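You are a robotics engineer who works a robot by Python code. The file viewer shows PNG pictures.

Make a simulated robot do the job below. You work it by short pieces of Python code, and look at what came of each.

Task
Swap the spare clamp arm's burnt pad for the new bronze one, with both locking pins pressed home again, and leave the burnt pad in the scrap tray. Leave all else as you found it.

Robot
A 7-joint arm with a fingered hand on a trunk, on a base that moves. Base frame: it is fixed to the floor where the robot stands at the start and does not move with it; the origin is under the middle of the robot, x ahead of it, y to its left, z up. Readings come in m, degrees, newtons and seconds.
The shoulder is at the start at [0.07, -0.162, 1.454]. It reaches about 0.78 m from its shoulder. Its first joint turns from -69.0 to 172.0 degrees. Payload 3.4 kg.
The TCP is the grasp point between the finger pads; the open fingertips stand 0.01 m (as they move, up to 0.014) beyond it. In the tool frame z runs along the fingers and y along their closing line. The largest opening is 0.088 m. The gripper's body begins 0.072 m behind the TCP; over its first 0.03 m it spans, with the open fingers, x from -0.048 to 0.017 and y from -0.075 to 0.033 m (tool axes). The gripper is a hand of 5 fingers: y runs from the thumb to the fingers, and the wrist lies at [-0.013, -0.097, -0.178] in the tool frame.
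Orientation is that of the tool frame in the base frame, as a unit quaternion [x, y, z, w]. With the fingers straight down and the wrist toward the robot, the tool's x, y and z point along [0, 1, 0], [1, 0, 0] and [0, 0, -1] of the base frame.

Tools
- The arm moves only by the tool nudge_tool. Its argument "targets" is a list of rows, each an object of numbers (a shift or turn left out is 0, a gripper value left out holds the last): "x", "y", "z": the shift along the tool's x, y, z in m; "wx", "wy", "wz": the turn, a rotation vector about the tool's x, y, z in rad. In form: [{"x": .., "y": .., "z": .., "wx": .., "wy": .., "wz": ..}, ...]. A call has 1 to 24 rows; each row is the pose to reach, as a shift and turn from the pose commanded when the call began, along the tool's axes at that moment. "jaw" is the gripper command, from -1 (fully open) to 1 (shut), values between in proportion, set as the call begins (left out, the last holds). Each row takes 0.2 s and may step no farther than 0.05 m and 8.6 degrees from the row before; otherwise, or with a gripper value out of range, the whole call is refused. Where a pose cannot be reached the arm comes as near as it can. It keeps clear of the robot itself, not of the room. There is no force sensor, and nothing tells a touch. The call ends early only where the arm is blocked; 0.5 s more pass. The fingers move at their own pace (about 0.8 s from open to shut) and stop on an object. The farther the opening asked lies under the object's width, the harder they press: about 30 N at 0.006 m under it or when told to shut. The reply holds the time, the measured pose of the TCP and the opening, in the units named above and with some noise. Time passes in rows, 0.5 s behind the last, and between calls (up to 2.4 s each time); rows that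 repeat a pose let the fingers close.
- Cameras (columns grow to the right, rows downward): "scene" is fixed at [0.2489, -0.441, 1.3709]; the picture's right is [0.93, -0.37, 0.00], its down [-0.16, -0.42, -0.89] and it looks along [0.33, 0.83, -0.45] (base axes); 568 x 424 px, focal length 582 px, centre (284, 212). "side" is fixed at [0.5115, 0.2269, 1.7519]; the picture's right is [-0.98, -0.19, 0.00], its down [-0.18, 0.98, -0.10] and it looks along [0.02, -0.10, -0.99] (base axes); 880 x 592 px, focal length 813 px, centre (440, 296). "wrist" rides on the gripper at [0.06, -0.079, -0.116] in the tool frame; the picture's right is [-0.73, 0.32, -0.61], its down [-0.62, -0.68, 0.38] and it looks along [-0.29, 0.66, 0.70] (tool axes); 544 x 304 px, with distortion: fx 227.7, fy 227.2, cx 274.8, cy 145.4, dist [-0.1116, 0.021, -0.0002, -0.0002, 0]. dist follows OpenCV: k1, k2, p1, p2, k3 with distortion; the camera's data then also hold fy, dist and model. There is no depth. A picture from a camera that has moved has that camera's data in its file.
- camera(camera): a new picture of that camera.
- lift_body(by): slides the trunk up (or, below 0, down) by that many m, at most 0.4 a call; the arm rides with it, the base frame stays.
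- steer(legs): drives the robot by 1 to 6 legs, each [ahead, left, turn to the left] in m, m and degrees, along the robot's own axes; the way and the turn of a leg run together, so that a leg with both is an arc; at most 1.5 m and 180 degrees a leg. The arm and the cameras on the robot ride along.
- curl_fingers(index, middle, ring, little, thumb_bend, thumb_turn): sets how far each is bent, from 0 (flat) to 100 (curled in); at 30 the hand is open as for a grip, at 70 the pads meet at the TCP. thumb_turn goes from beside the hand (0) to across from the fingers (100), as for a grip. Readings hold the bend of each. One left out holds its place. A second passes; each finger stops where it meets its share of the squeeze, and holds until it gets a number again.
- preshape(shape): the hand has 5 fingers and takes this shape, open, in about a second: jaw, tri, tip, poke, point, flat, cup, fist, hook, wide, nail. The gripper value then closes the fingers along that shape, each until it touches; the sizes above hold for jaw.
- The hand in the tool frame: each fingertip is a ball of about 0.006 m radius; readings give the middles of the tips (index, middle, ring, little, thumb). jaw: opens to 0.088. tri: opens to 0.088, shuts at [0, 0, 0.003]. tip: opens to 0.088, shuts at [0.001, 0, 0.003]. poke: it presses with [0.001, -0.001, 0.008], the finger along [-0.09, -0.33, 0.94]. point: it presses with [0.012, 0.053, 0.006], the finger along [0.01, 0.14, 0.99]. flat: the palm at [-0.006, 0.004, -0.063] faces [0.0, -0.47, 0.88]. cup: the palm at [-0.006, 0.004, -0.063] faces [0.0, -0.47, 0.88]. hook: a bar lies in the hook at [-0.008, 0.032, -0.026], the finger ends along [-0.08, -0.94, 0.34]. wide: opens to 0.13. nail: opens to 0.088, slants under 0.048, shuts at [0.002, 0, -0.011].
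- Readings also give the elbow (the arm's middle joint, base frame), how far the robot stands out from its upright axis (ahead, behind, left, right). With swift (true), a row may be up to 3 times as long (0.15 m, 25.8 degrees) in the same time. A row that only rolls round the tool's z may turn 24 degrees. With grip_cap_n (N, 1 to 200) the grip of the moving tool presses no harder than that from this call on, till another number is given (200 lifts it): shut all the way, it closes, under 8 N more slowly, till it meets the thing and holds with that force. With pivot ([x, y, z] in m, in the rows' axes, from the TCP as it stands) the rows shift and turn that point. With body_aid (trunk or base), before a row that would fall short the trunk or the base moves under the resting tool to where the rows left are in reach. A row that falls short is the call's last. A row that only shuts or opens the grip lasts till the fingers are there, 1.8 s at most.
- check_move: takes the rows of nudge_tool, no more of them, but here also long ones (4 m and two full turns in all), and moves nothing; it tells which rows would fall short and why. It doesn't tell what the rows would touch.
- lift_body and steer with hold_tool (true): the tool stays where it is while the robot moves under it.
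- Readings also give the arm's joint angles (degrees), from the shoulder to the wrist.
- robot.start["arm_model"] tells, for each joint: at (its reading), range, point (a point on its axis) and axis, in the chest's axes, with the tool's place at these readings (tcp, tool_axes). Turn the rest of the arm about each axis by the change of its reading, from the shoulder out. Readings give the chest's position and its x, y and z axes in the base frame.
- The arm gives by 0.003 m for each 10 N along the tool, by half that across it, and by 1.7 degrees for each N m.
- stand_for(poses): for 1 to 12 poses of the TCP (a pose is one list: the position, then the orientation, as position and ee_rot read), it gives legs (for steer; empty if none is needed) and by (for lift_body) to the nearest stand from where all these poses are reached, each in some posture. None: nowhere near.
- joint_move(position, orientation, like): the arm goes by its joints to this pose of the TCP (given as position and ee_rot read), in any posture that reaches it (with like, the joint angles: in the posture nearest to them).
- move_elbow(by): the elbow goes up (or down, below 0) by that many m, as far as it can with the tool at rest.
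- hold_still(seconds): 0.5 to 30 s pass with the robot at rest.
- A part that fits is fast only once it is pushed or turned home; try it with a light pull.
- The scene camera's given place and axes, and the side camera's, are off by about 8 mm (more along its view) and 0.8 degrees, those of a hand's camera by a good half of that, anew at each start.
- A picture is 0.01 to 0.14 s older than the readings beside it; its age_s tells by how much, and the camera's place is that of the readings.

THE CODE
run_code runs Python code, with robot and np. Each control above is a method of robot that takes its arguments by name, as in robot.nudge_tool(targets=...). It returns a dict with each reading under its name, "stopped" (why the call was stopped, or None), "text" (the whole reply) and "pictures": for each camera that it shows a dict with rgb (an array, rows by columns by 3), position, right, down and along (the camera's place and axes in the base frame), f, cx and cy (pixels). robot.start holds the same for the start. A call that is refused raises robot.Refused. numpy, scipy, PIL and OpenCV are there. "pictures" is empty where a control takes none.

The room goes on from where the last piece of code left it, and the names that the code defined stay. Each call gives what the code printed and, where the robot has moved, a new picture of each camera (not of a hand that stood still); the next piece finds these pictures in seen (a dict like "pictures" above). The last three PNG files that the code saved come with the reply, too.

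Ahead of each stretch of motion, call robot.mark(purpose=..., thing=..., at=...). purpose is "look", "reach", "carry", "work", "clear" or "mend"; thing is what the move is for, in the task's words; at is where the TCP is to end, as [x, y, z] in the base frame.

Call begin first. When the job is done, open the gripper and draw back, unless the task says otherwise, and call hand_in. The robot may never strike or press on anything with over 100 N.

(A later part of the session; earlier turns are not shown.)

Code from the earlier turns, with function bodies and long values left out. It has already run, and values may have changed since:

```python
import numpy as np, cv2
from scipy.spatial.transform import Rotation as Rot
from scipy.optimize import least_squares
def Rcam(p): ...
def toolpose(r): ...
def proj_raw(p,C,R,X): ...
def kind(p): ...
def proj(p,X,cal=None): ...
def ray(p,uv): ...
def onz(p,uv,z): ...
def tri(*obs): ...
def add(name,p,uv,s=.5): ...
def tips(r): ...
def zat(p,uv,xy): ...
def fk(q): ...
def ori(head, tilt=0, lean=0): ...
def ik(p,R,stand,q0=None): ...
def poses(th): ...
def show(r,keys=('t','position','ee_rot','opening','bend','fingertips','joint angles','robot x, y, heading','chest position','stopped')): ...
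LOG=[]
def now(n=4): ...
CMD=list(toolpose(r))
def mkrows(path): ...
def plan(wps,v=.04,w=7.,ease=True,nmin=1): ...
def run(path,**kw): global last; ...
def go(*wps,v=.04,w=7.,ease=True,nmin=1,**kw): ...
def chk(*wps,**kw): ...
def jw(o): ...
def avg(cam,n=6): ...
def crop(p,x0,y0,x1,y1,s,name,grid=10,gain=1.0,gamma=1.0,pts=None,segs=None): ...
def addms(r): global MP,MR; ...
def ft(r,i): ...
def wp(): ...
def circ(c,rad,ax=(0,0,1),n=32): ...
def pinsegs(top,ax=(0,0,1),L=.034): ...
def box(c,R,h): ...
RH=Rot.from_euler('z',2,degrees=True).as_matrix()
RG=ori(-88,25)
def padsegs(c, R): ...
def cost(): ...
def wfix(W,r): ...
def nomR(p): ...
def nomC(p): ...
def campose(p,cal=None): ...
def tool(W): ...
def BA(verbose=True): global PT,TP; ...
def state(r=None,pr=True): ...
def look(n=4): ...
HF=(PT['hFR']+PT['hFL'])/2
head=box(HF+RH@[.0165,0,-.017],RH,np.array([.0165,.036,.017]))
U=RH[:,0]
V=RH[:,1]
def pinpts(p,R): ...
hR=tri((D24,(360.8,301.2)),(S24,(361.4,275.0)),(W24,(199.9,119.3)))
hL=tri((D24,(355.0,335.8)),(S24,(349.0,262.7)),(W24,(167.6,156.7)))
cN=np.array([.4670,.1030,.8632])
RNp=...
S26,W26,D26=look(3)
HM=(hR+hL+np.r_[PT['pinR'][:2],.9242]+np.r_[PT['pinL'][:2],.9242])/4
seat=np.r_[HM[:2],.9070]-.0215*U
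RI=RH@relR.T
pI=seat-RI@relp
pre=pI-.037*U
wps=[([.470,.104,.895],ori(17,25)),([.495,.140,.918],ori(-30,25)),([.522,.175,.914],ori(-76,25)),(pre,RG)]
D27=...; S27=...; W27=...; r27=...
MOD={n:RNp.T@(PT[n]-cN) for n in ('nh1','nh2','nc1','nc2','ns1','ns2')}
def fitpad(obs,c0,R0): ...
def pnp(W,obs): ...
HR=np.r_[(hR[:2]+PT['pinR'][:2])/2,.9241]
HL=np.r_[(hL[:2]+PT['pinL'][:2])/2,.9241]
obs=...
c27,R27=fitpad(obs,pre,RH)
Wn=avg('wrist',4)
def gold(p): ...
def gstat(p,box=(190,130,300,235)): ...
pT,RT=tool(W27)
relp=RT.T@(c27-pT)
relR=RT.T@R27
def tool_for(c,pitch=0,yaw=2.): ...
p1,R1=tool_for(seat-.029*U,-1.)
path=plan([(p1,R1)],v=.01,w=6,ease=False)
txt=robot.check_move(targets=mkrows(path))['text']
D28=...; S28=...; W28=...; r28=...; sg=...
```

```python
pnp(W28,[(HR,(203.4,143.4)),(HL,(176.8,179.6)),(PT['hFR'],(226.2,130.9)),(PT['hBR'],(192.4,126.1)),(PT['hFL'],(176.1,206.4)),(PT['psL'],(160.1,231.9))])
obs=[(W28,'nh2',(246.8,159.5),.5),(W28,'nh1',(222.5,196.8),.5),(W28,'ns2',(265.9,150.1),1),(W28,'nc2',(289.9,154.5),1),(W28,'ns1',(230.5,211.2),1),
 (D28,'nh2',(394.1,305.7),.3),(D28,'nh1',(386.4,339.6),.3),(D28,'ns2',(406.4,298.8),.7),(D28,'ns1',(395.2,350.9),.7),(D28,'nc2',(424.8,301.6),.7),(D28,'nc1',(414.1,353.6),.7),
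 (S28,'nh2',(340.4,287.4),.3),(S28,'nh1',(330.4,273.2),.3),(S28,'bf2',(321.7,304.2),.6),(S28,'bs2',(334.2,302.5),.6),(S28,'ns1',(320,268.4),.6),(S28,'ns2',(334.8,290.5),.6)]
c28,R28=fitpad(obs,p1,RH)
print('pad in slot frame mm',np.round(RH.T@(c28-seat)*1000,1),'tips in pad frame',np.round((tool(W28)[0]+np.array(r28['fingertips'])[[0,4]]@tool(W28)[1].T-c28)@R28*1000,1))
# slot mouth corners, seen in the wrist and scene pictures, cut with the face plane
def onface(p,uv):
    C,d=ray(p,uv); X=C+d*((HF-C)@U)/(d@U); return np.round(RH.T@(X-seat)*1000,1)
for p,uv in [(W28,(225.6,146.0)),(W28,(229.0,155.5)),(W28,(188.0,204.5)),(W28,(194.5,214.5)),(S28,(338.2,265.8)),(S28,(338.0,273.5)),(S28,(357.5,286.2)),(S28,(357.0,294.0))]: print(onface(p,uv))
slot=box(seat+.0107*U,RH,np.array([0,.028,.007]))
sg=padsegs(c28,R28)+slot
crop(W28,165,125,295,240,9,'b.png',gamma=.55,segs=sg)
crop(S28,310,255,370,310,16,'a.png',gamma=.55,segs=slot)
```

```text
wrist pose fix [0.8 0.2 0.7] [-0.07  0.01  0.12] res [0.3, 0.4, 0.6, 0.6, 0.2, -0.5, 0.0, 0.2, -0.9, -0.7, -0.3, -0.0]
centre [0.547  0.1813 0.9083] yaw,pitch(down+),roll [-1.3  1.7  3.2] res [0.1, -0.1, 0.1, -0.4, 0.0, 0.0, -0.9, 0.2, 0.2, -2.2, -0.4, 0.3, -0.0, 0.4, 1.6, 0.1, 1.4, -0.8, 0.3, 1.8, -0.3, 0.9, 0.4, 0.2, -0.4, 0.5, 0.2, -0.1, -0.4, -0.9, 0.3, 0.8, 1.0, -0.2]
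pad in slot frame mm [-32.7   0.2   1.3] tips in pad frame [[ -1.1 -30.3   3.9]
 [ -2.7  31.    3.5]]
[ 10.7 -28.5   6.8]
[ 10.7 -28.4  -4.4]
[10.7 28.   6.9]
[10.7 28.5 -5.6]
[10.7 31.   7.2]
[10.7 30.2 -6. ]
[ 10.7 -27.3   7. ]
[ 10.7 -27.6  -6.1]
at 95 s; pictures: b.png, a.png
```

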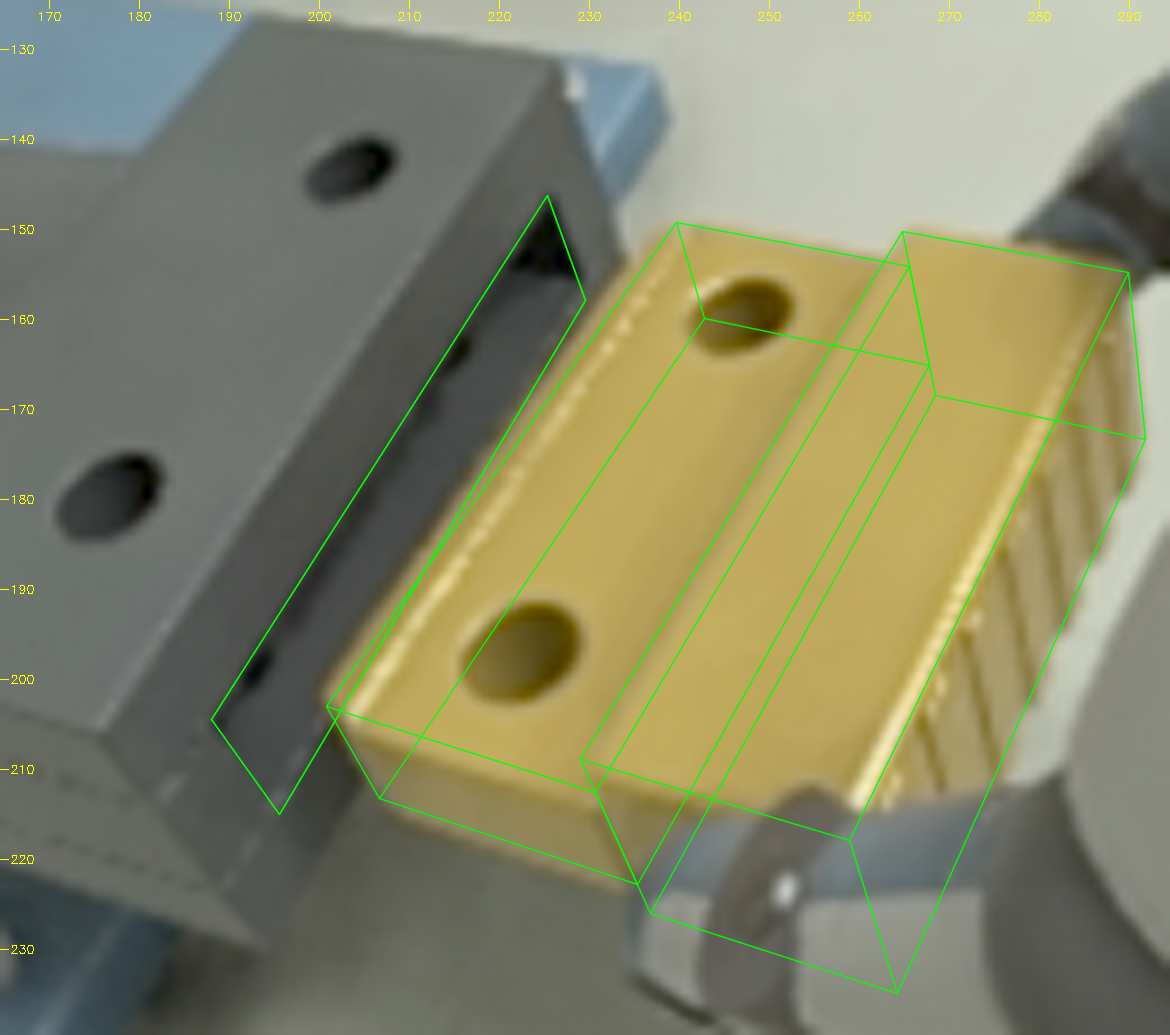

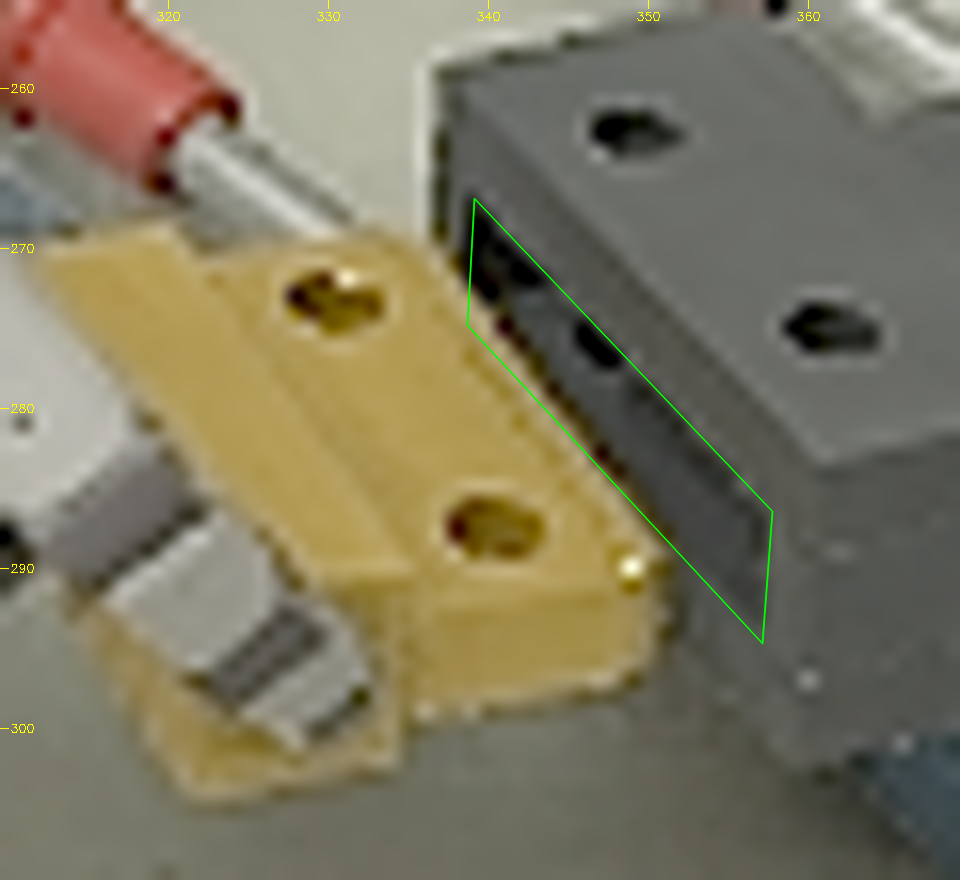

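```python
pT,RT=tool(W28); relp=RT.T@(c28-pT); relR=RT.T@R28
CMD[0],CMD[1]=pT.copy(),RT.copy()
Z=np.array([0,0,1.]); sc=seat+.0003*Z+.0002*V
path=[tool_for(sc-.031*U,-1.),tool_for(sc-.028*U,-1.5),tool_for(sc-.025*U,-1.5),tool_for(sc-.022*U,-1.5),tool_for(sc-.018*U,-1.5),tool_for(sc-.014*U,-1.5)]
robot.mark(purpose='work',thing='new bronze pad',at=list(tool_for(sc)[0]))
r=run(path); state(); print(r['fingertips'],r['bend'])
S29,W29,D29=look(4); r29=r
crop(S29,290,235,400,325,10,'a.png',gamma=.65)
crop(W29,150,90,310,250,7,'b.png',gamma=.7)
crop(D29,325,270,445,380,9,'c.png',gamma=.65)
```

```text
t 96.0 pos [0.5561 0.1844 0.9117] err mm [-6.1  0.8 -1.1] rot err [-0.   0.1 -0.2] open 0.0405 stopped None q [-22.5, 13.2, -11.4, 99.7, 122.7, 53.4, -31.7]
est [0.5556 0.1839 0.912 ] off cmd mm [-6.5  0.3 -0.7] deg [ 0.08  0.03 -0.28]
[[-0.0019, 0.032, 0.0029], [-0.0074, -0.0021, -0.0491], [-0.0203, -0.0043, -0.0553], [-0.0317, -0.005, -0.059], [-0.0014, -0.03, 0.0026]] [46.0, 100.0, 100.0, 100.0, 60.0, 100.0]
at 96 s; pictures: scene, wrist, side, a.png, b.png, c.png
```

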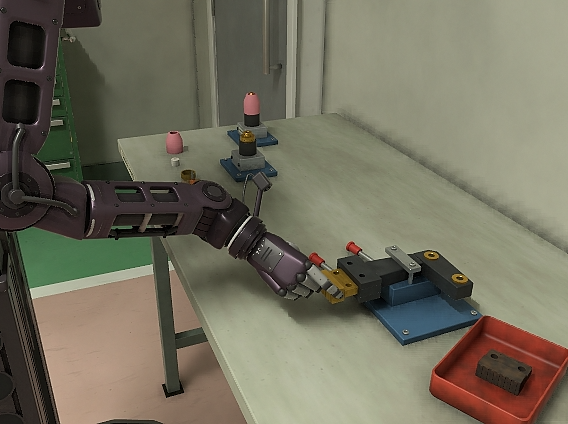

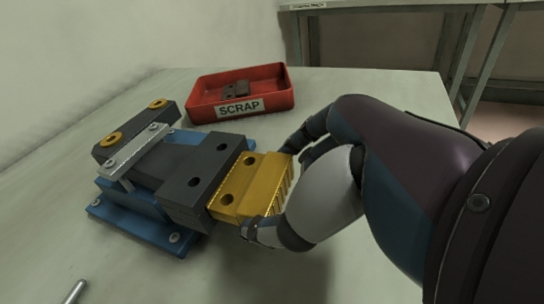

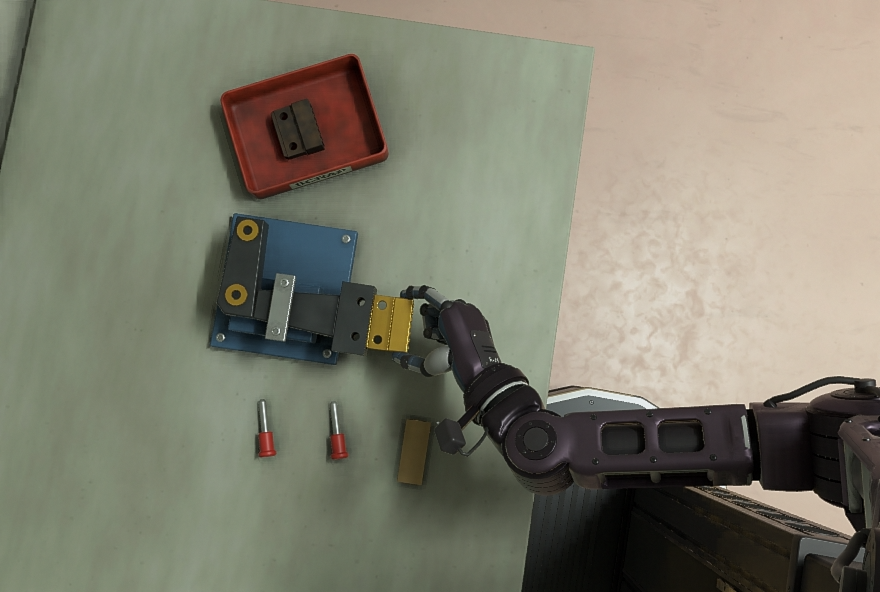

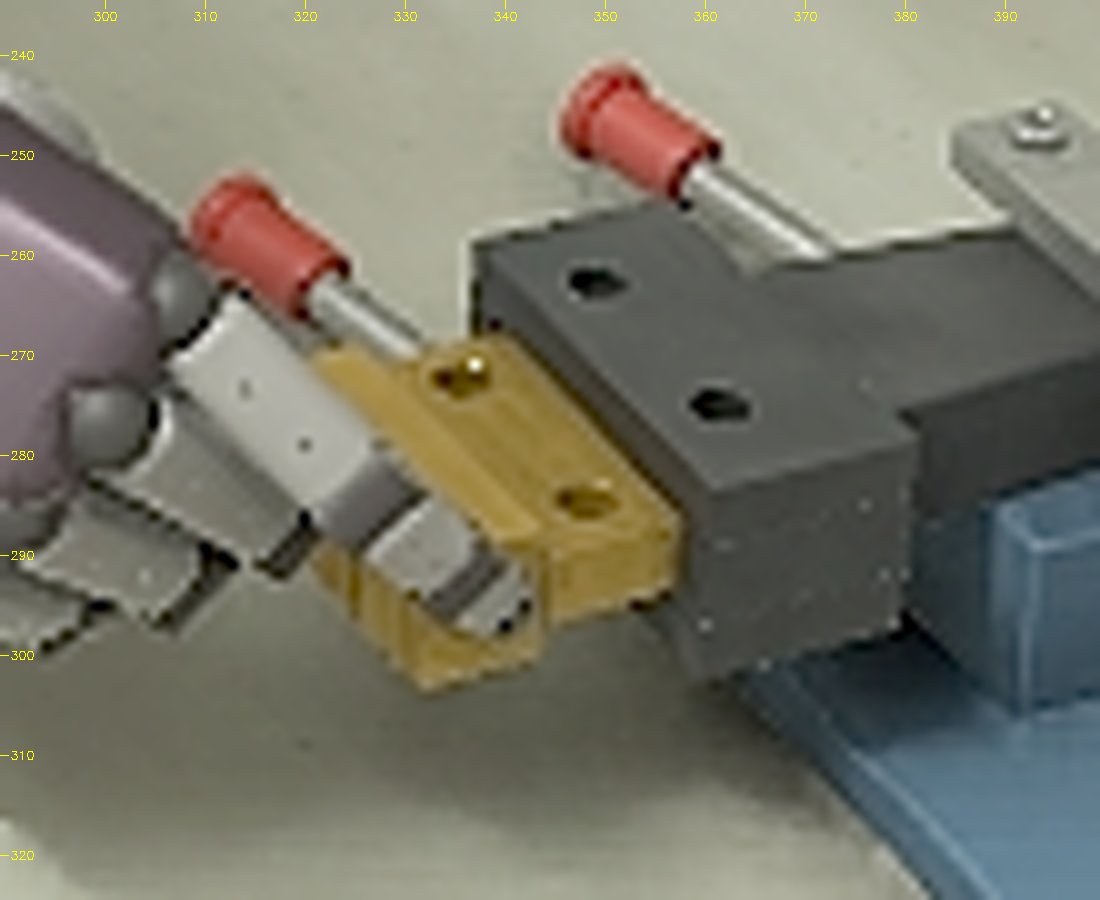

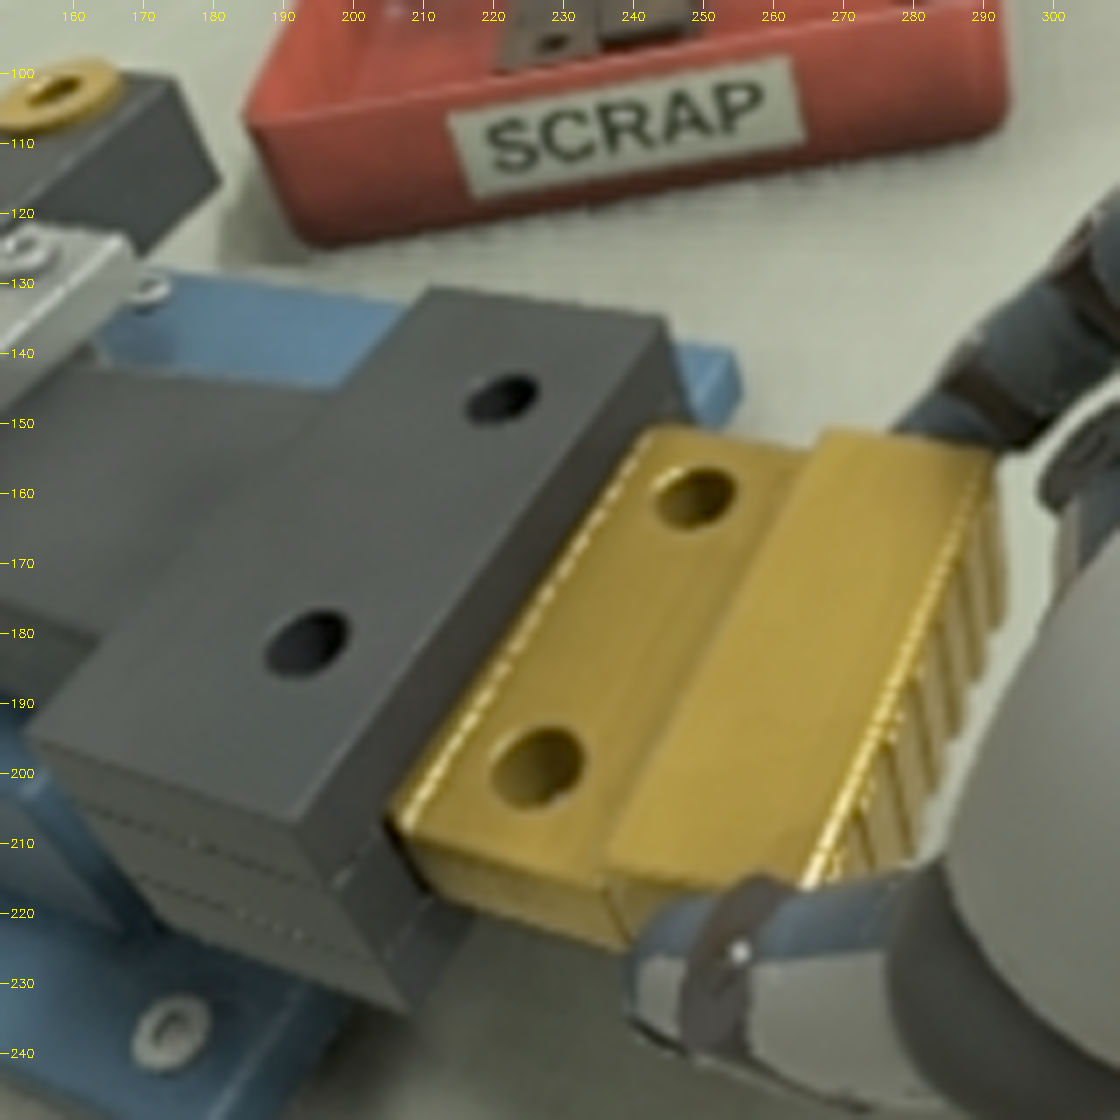

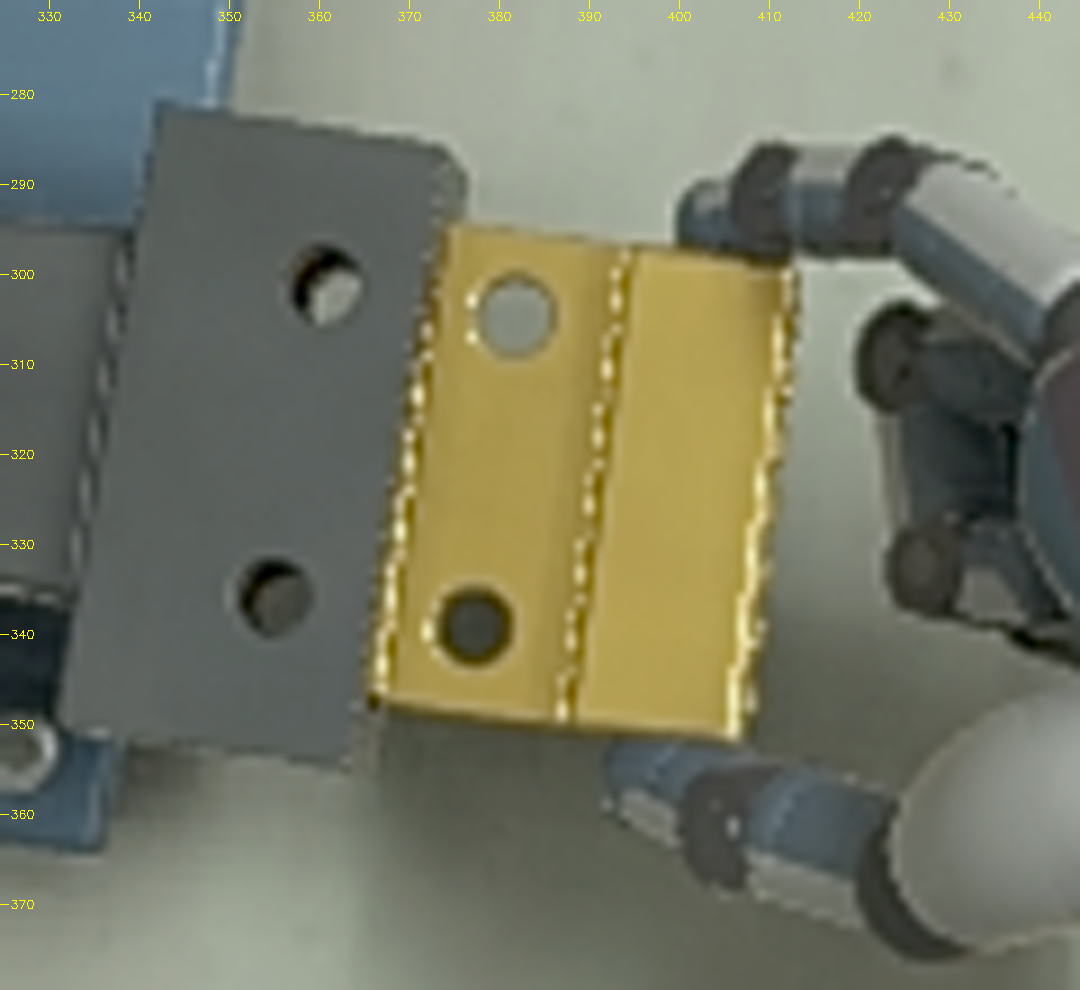

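```python
pnp(W29,[(HR,(221.2,146.4)),(HL,(193.5,181.4)),(PT['hFR'],(244.6,134.9)),(PT['hBR'],(211.2,130.4)),(PT['hFL'],(192.1,206.9)),(PT['psL'],(173.8,236.8))])
obs=[(W29,'nh2',(248.9,160.5),.5),(W29,'nh1',(226.4,199.2),.5),(W29,'ns2',(267.4,150.9),1),(W29,'nc2',(291.8,154.1),1),(W29,'ns1',(235.8,213.5),1),
 (D29,'nh2',(381.8,304.6),.3),(D29,'nh1',(377.3,339.1),.3),(D29,'ns2',(394.2,296.9),.7),(D29,'ns1',(386.9,349.5),.7),(D29,'nc2',(412.6,298.6),.7),(D29,'nc1',(406.2,351.5),.7),
 (S29,'nh2',(348.2,284.7),.3),(S29,'nh1',(335.6,272.4),.3),(S29,'bf2',(332,303.5),.6),(S29,'bs2',(343.5,300),.6),(S29,'ns2',(344.3,287.7),.6)]
c29,R29=fitpad(obs,p1,RH)
print('pad in slot frame mm',np.round(RH.T@(c29-seat)*1000,1))
for sy in (-1,1):
    for sz in (-1,1): print(sy,sz,np.round(RH.T@(c29+R29@[.031,sy*.0272,sz*.006]-seat)*1000,1))
print('holes in slot frame',np.round(RH.T@(HR-seat)*1000,1),np.round(RH.T@(HL-seat)*1000,1))
print('tips in pad frame',np.round((tool(W29)[0]+np.array(r29['fingertips'])[[0,4]]@tool(W29)[1].T-c29)@R29*1000,1))
crop(W29,195,195,235,230,26,'b.png',grid=5,gamma=.5)
crop(W29,230,135,270,170,26,'c.png',grid=5,gamma=.5)
crop(S29,340,275,370,305,32,'a.png',grid=5,gamma=.6)
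```

```text
wrist pose fix [ 1.4 -0.7  1.2] [0.14 0.03 0.07] res [0.5, 0.6, 0.8, 0.3, 0.0, -0.5, -0.4, -0.0, -1.0, -0.2, 0.2, -0.3]
centre [0.5584 0.1802 0.9068] yaw,pitch(down+),roll [ 3.8 -1.4 -1. ] res [-0.0, 0.3, 0.9, -0.5, 0.3, -0.2, -0.7, 0.6, 0.4, -2.3, -0.6, 0.1, -0.3, 0.6, 0.6, -0.1, 1.7, -0.3, -0.1, 1.1, -0.2, 0.3, 0.2, -0.1, 0.5, 0.8, -0.0, -0.7, 0.1, -0.5, -0.6, 0.1]
pad in slot frame mm [-21.3  -1.3  -0.2]
-1 -1 [ 10.7 -27.6  -5. ]
-1 1 [ 10.4 -27.4   7. ]
1 -1 [ 9.  26.8 -5.9]
1 1 [ 8.7 26.9  6.1]
holes in slot frame [ 21.6 -18.   17.1] [21.4 18.  17.1]
tips in pad frame [[ -0.  -29.4   4.6]
 [ -0.   32.5   2.8]]
at 96 s; pictures: b.png, c.png, a.png
```

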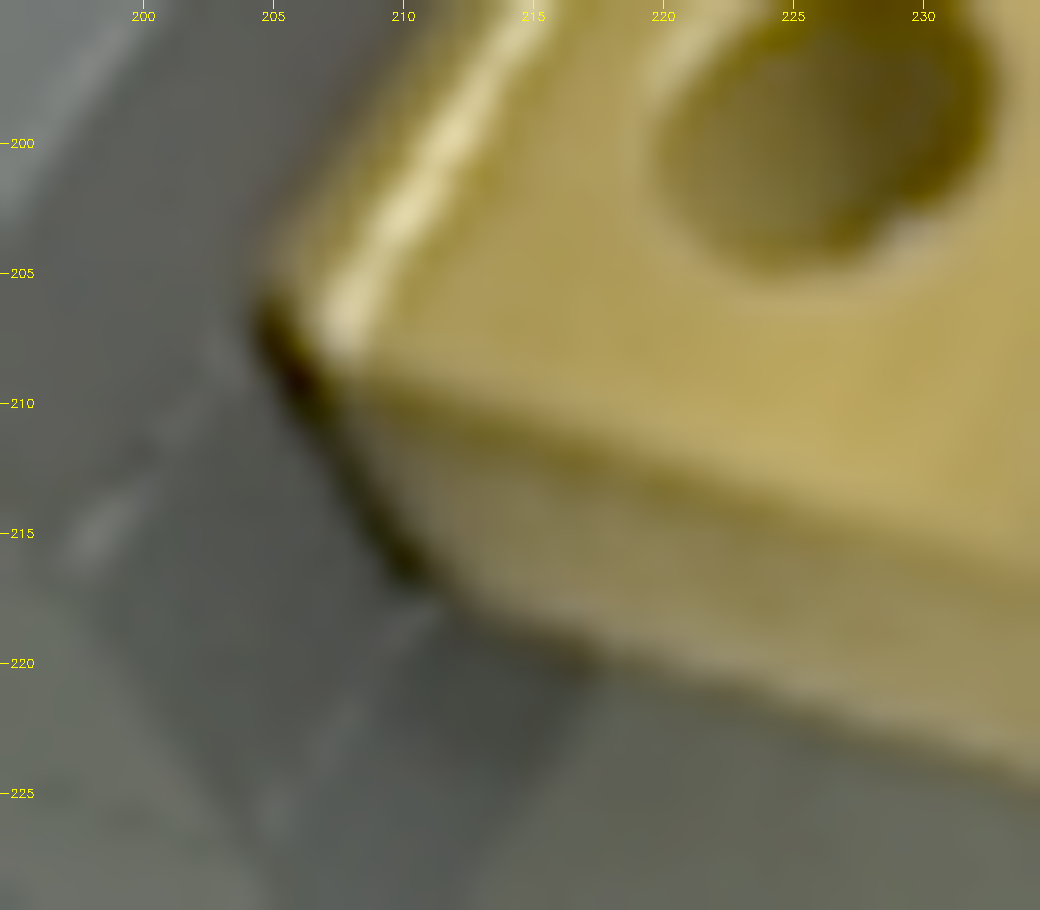

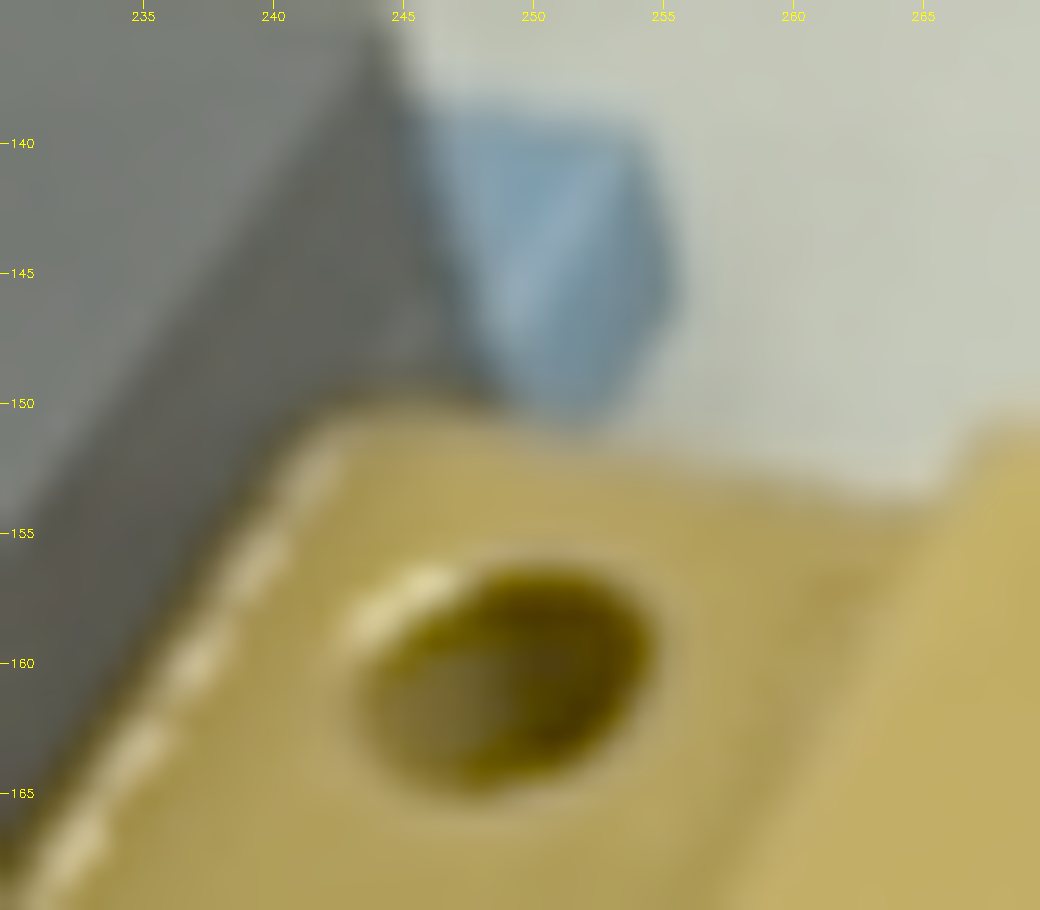

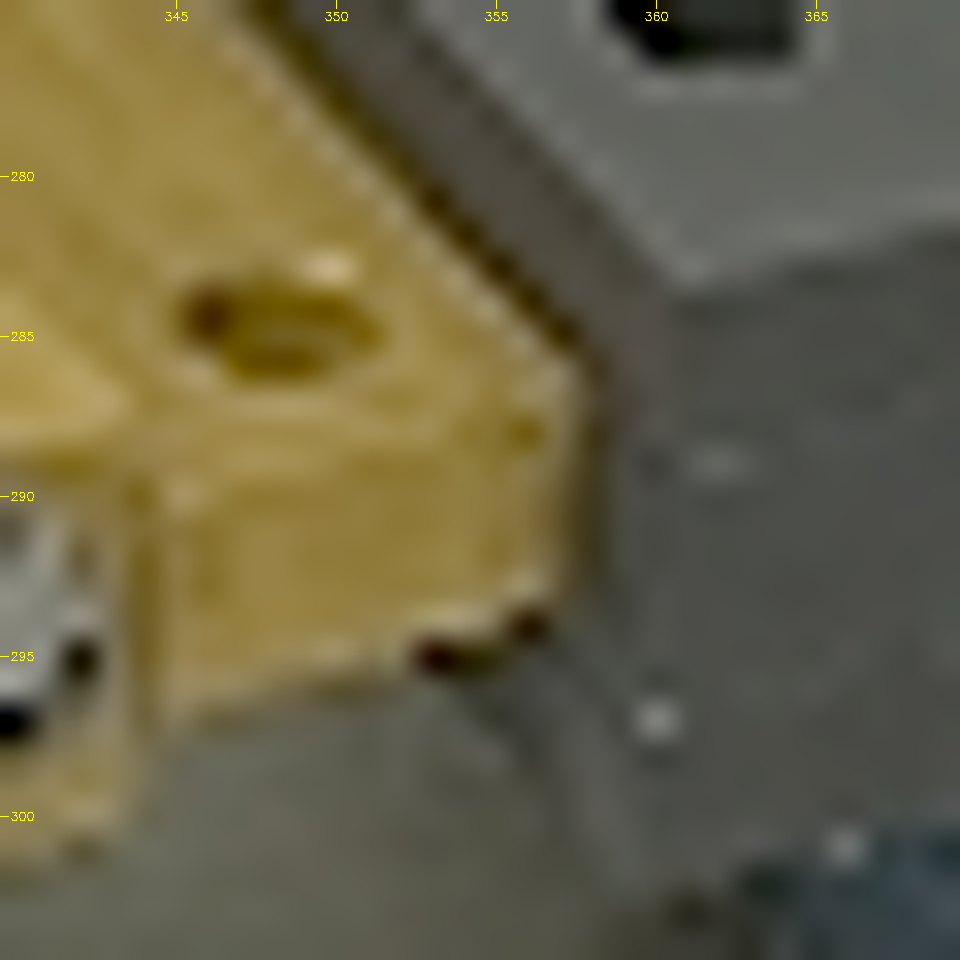

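```python
def turn(p,R,c,rv):
    Q=Rot.from_rotvec(np.radians(rv)).as_matrix(); return c+Q@(p-c),Q@R
robot.mark(purpose='mend',thing='new bronze pad',at=list(CMD[0]+.014*U))
p1,R1=turn(CMD[0]-.0075*U+.0009*V,CMD[1],c29+.031*U,.8*U-.6*Z)
r=go((p1,R1),v=.004,ease=False); state(); print(r['fingertips'],r['bend'])
S30,W30,D30=look(5); r30=r
crop(S30,290,235,400,325,10,'a.png',gamma=.65)
crop(W30,150,90,310,250,7,'b.png',gamma=.7)
crop(D30,325,270,445,380,9,'c.png',gamma=.65)
```

```text
t 96.8 pos [0.5587 0.1834 0.9124] err mm [ 4.  -1.1 -0.4] rot err [0.3 0.1 0.2] open 0.041 stopped None q [-23.1, 13.1, -11.2, 100.5, 123.6, 53.4, -31.7]
est [0.5574 0.1834 0.9118] off cmd mm [ 2.7 -1.1 -1. ] deg [0.31 0.12 0.04]
[[-0.0012, 0.0339, 0.0025], [-0.0074, -0.0021, -0.0491], [-0.0203, -0.0043, -0.0553], [-0.0317, -0.005, -0.059], [-0.0021, -0.0285, 0.0025]] [45.0, 100.0, 100.0, 100.0, 60.0, 100.0]
at 97 s; pictures: scene, wrist, side, a.png, b.png, c.png
```

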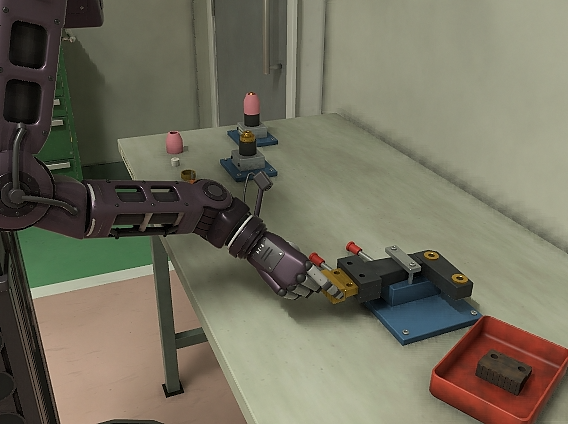

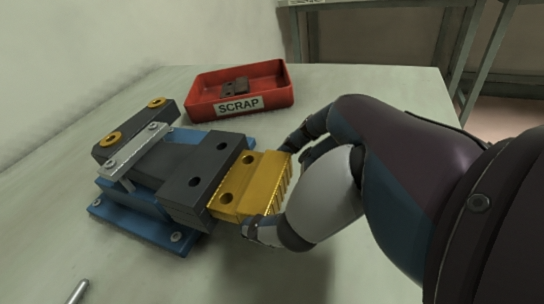

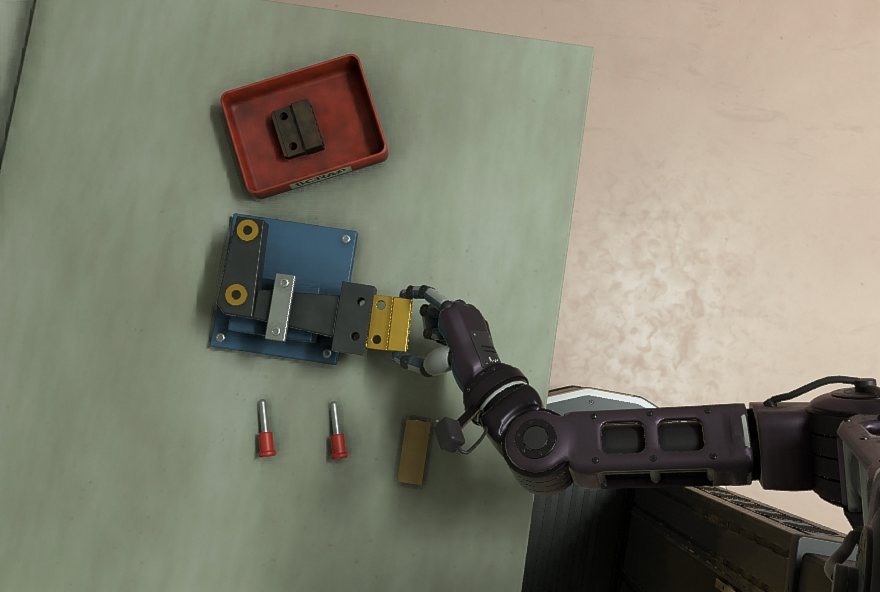

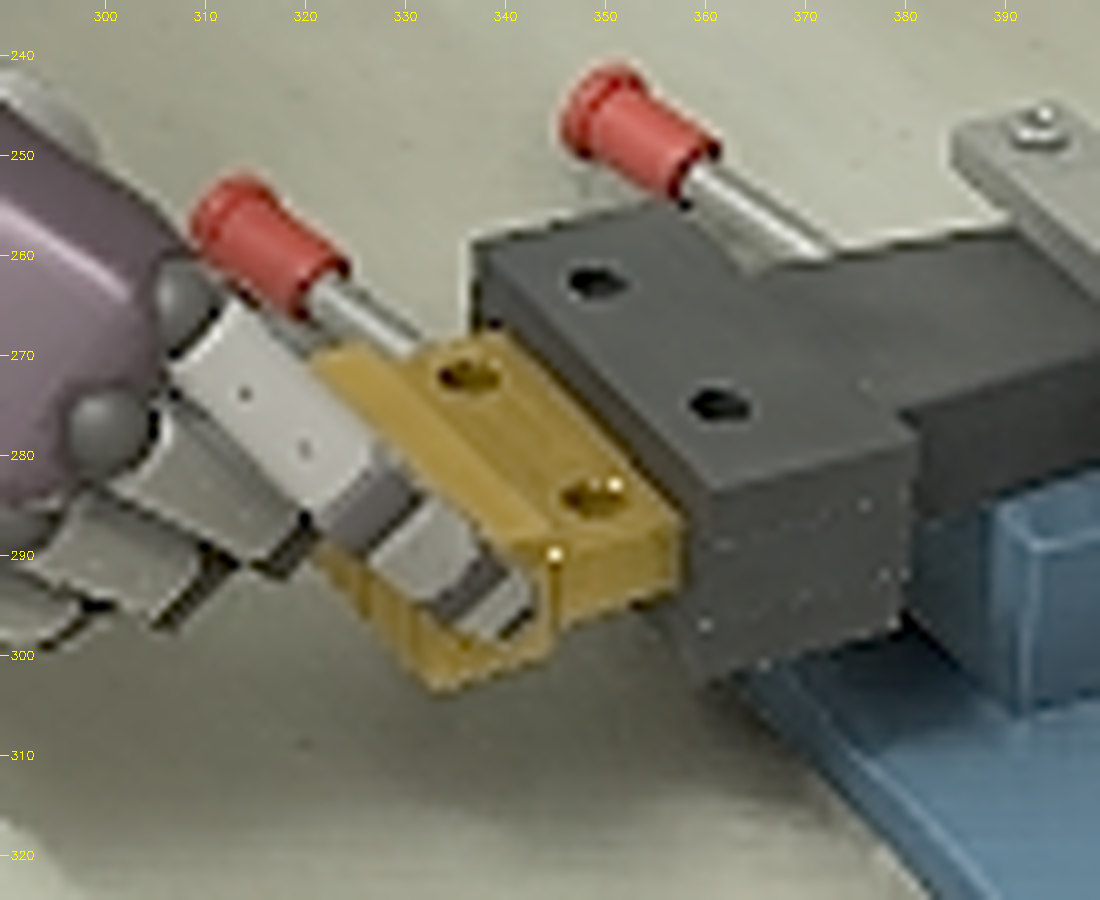

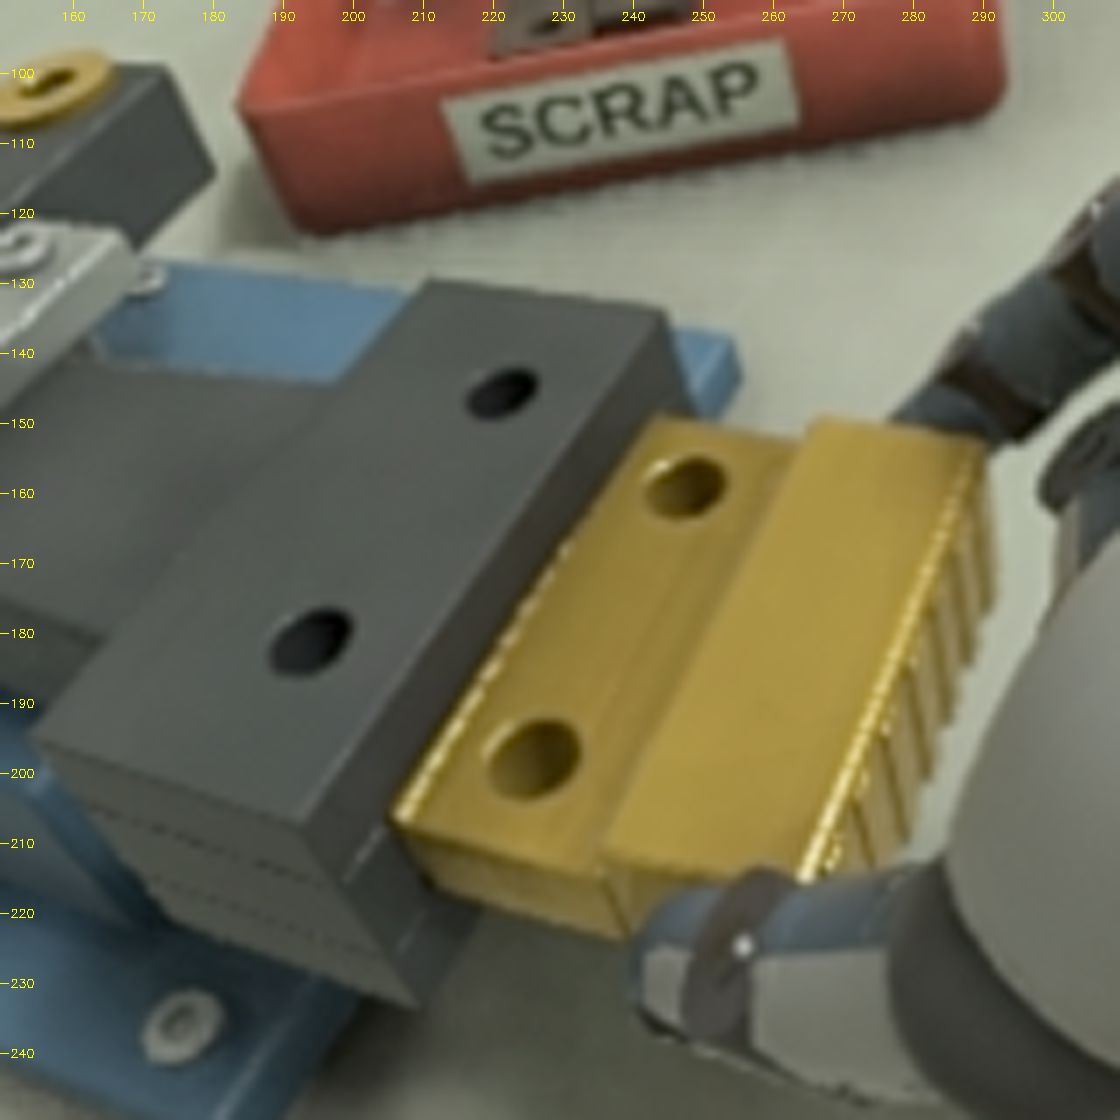

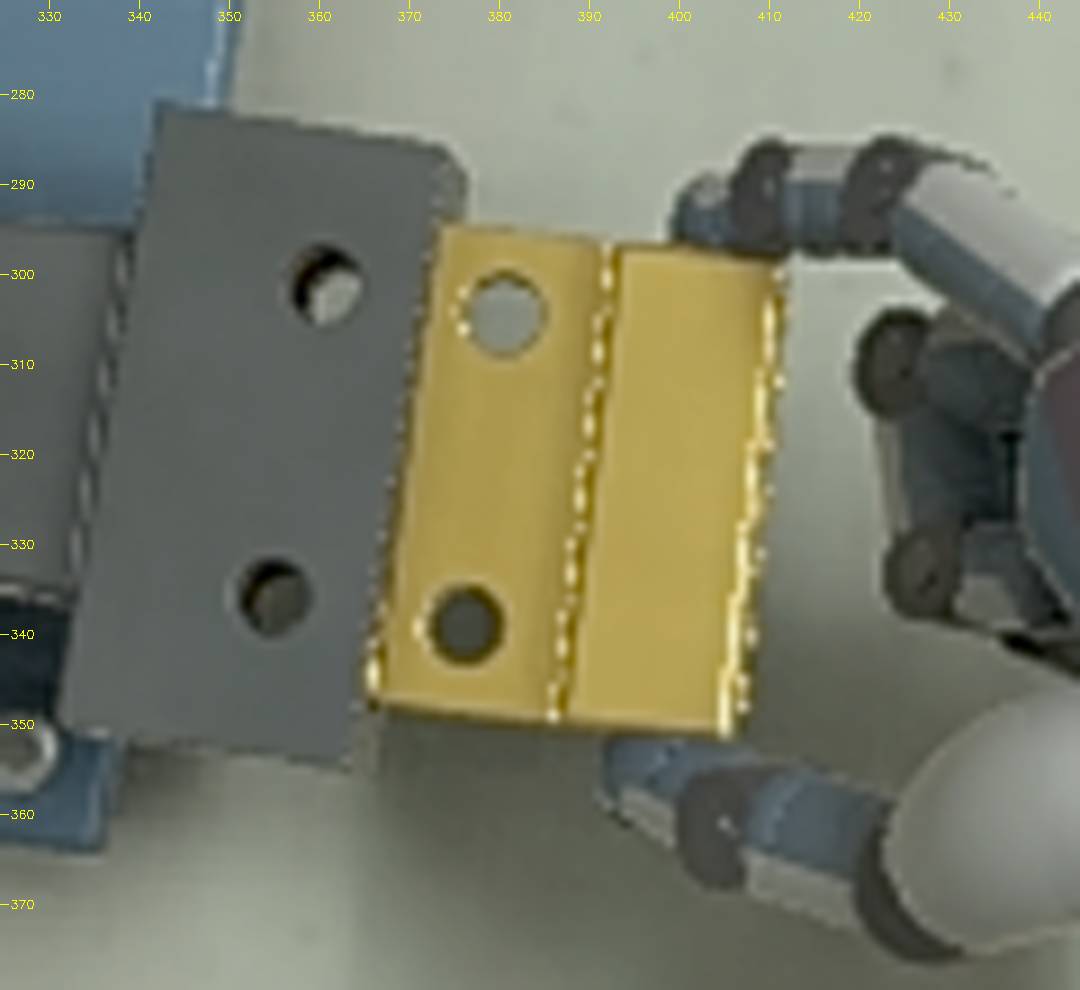

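```python
pnp(W30,[(HR,(221.2,145.5)),(HL,(193.9,181.1)),(PT['hFR'],(244.6,133.9)),(PT['hBR'],(210.9,129.4)),(PT['hFL'],(192.8,206.8)),(PT['psL'],(175.6,235.9))])
obs=[(W30,'nh2',(247.4,159.2),.5),(W30,'nh1',(225.8,197.8),.5),(W30,'ns2',(265.6,149.1),1),(W30,'nc2',(290.4,152.4),1),(W30,'ns1',(235.8,212.1),1),
 (D30,'nh2',(380.6,304.4),.3),(D30,'nh1',(376.3,338.9),.3),(D30,'ns2',(392.6,296.7),.7),(D30,'ns1',(386.2,349.3),.7),(D30,'nc2',(411.2,298.2),.7),(D30,'nc1',(405.2,351.2),.7),
 (S30,'nh2',(348.7,284.3),.3),(S30,'nh1',(336.4,272.1),.3),(S30,'bf2',(333.2,303.7),.6),(S30,'bs2',(344.5,300),.6),(S30,'ns2',(345.1,287.8),.6)]
c30,R30=fitpad(obs,c29,RH)
print('pad in slot frame mm',np.round(RH.T@(c30-seat)*1000,1))
for sy in (-1,1):
    for sz in (-1,1): print(sy,sz,np.round(RH.T@(c30+R30@[.031,sy*.0272,sz*.006]-seat)*1000,1))
for W,rr,c,R in ((W28,r28,c28,R28),(W29,r29,c29,R29),(W30,r30,c30,R30)):
    p,Rt=tool(W); print(np.round(p,4),rr['position'],'pad in tool',np.round(Rt.T@(c-p)*1000,1),np.round(Rot.from_matrix(Rt.T@R@relR.T).as_rotvec(degrees=True),1),rr['chest position'],rr['chest axes'][2])
for c,Rr,rr in LOG[-3:]: print(np.round(c,4))
```

```text
wrist pose fix [-0.1  0.2  1.1] [ 0.09 -0.02  0.08] res [0.5, 0.6, 0.9, 0.4, 0.0, -0.8, -0.4, -0.2, -0.8, -0.0, -0.3, -0.3]
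centre [0.5598 0.1801 0.9067] yaw,pitch(down+),roll [ 4.3 -2.3 -0.6] res [0.4, -0.1, 0.6, -0.1, 0.8, 0.1, -0.5, 0.8, 0.1, -2.0, -0.9, 0.2, -0.4, 0.7, 1.1, -0.2, 1.5, -0.4, 0.0, 1.1, 0.1, 0.1, 1.3, 0.2, -0.0, 0.5, -0.1, -1.0, 0.2, -0.9, -0.4, -0.2]
pad in slot frame mm [-20.   -1.4  -0.3]
-1 -1 [ 12.3 -27.4  -4.8]
-1 1 [ 11.8 -27.3   7.2]
1 -1 [10.2 26.9 -5.3]
1 1 [ 9.7 27.   6.7]
[0.5439 0.1828 0.9141] [0.5433, 0.1826, 0.9126] pad in tool [-2.1  1.6  6.2] [0. 0. 0.] [0.1881, 0.4451, 1.3958] [-0.0004, -0.0014, 1.0]
[0.5571 0.1829 0.9134] [0.5561, 0.1844, 0.9117] pad in tool [-4.5  2.4  5.2] [ 1.  -0.1 -2.1] [0.1852, 0.4457, 1.3958] [-0.0027, -0.0014, 1.0]
[0.5574 0.1835 0.913 ] [0.5587, 0.1834, 0.9124] pad in tool [-3.6  3.2  5.8] [ 1.1  0.9 -3.1] [0.1879, 0.4442, 1.3956] [-0.0003, -0.0017, 1.0]
[0.5461 0.1815 0.912 ]
[0.5622 0.1836 0.9128]
[0.5547 0.1845 0.9128]
at 97 s; pictures: none, as the robot has not moved
```

```python
nose=c30+R30@[.031,0,0]
p1,R1=turn(CMD[0],CMD[1],nose,-2.3*Z+.4*U+1.5*V)
p1=p1+.0003*Z
print(np.round((p1-CMD[0])*1000,1))
robot.mark(purpose='work',thing='new bronze pad',at=list(p1+.022*U))
path=[(p1+.001*U,R1),(p1+.004*U,R1),(p1+.007*U,R1),(p1+.010*U,R1)]
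r=run(path); state(); print(r['fingertips'],r['bend'],r['chest position'])
S31,W31,D31=look(4); r31=r
crop(S31,290,235,400,325,10,'a.png',gamma=.65)
crop(W31,150,90,310,250,7,'b.png',gamma=.7)
crop(D31,325,270,445,380,9,'c.png',gamma=.65)
```

```text
[0.3 1.4 1.3]
t 97.9 pos [0.5589 0.1861 0.9128] err mm [-6.  -0.2 -1.3] rot err [ 0.4  0.3 -0.2] open 0.0411 stopped None q [-21.1, 12.6, -12.0, 101.0, 126.5, 57.9, -34.6]
est [0.5592 0.1864 0.9135] off cmd mm [-5.7  0.1 -0.6] deg [ 0.45  0.34 -0.15]
[[-0.0018, 0.0342, 0.0027], [-0.0074, -0.0021, -0.0491], [-0.0203, -0.0043, -0.0553], [-0.0317, -0.005, -0.059], [-0.004, -0.0286, 0.0017]] [44.0, 100.0, 100.0, 100.0, 60.0, 100.0] [0.1857, 0.4449, 1.3945]
at 98 s; pictures: scene, wrist, side, a.png, b.png, c.png
```

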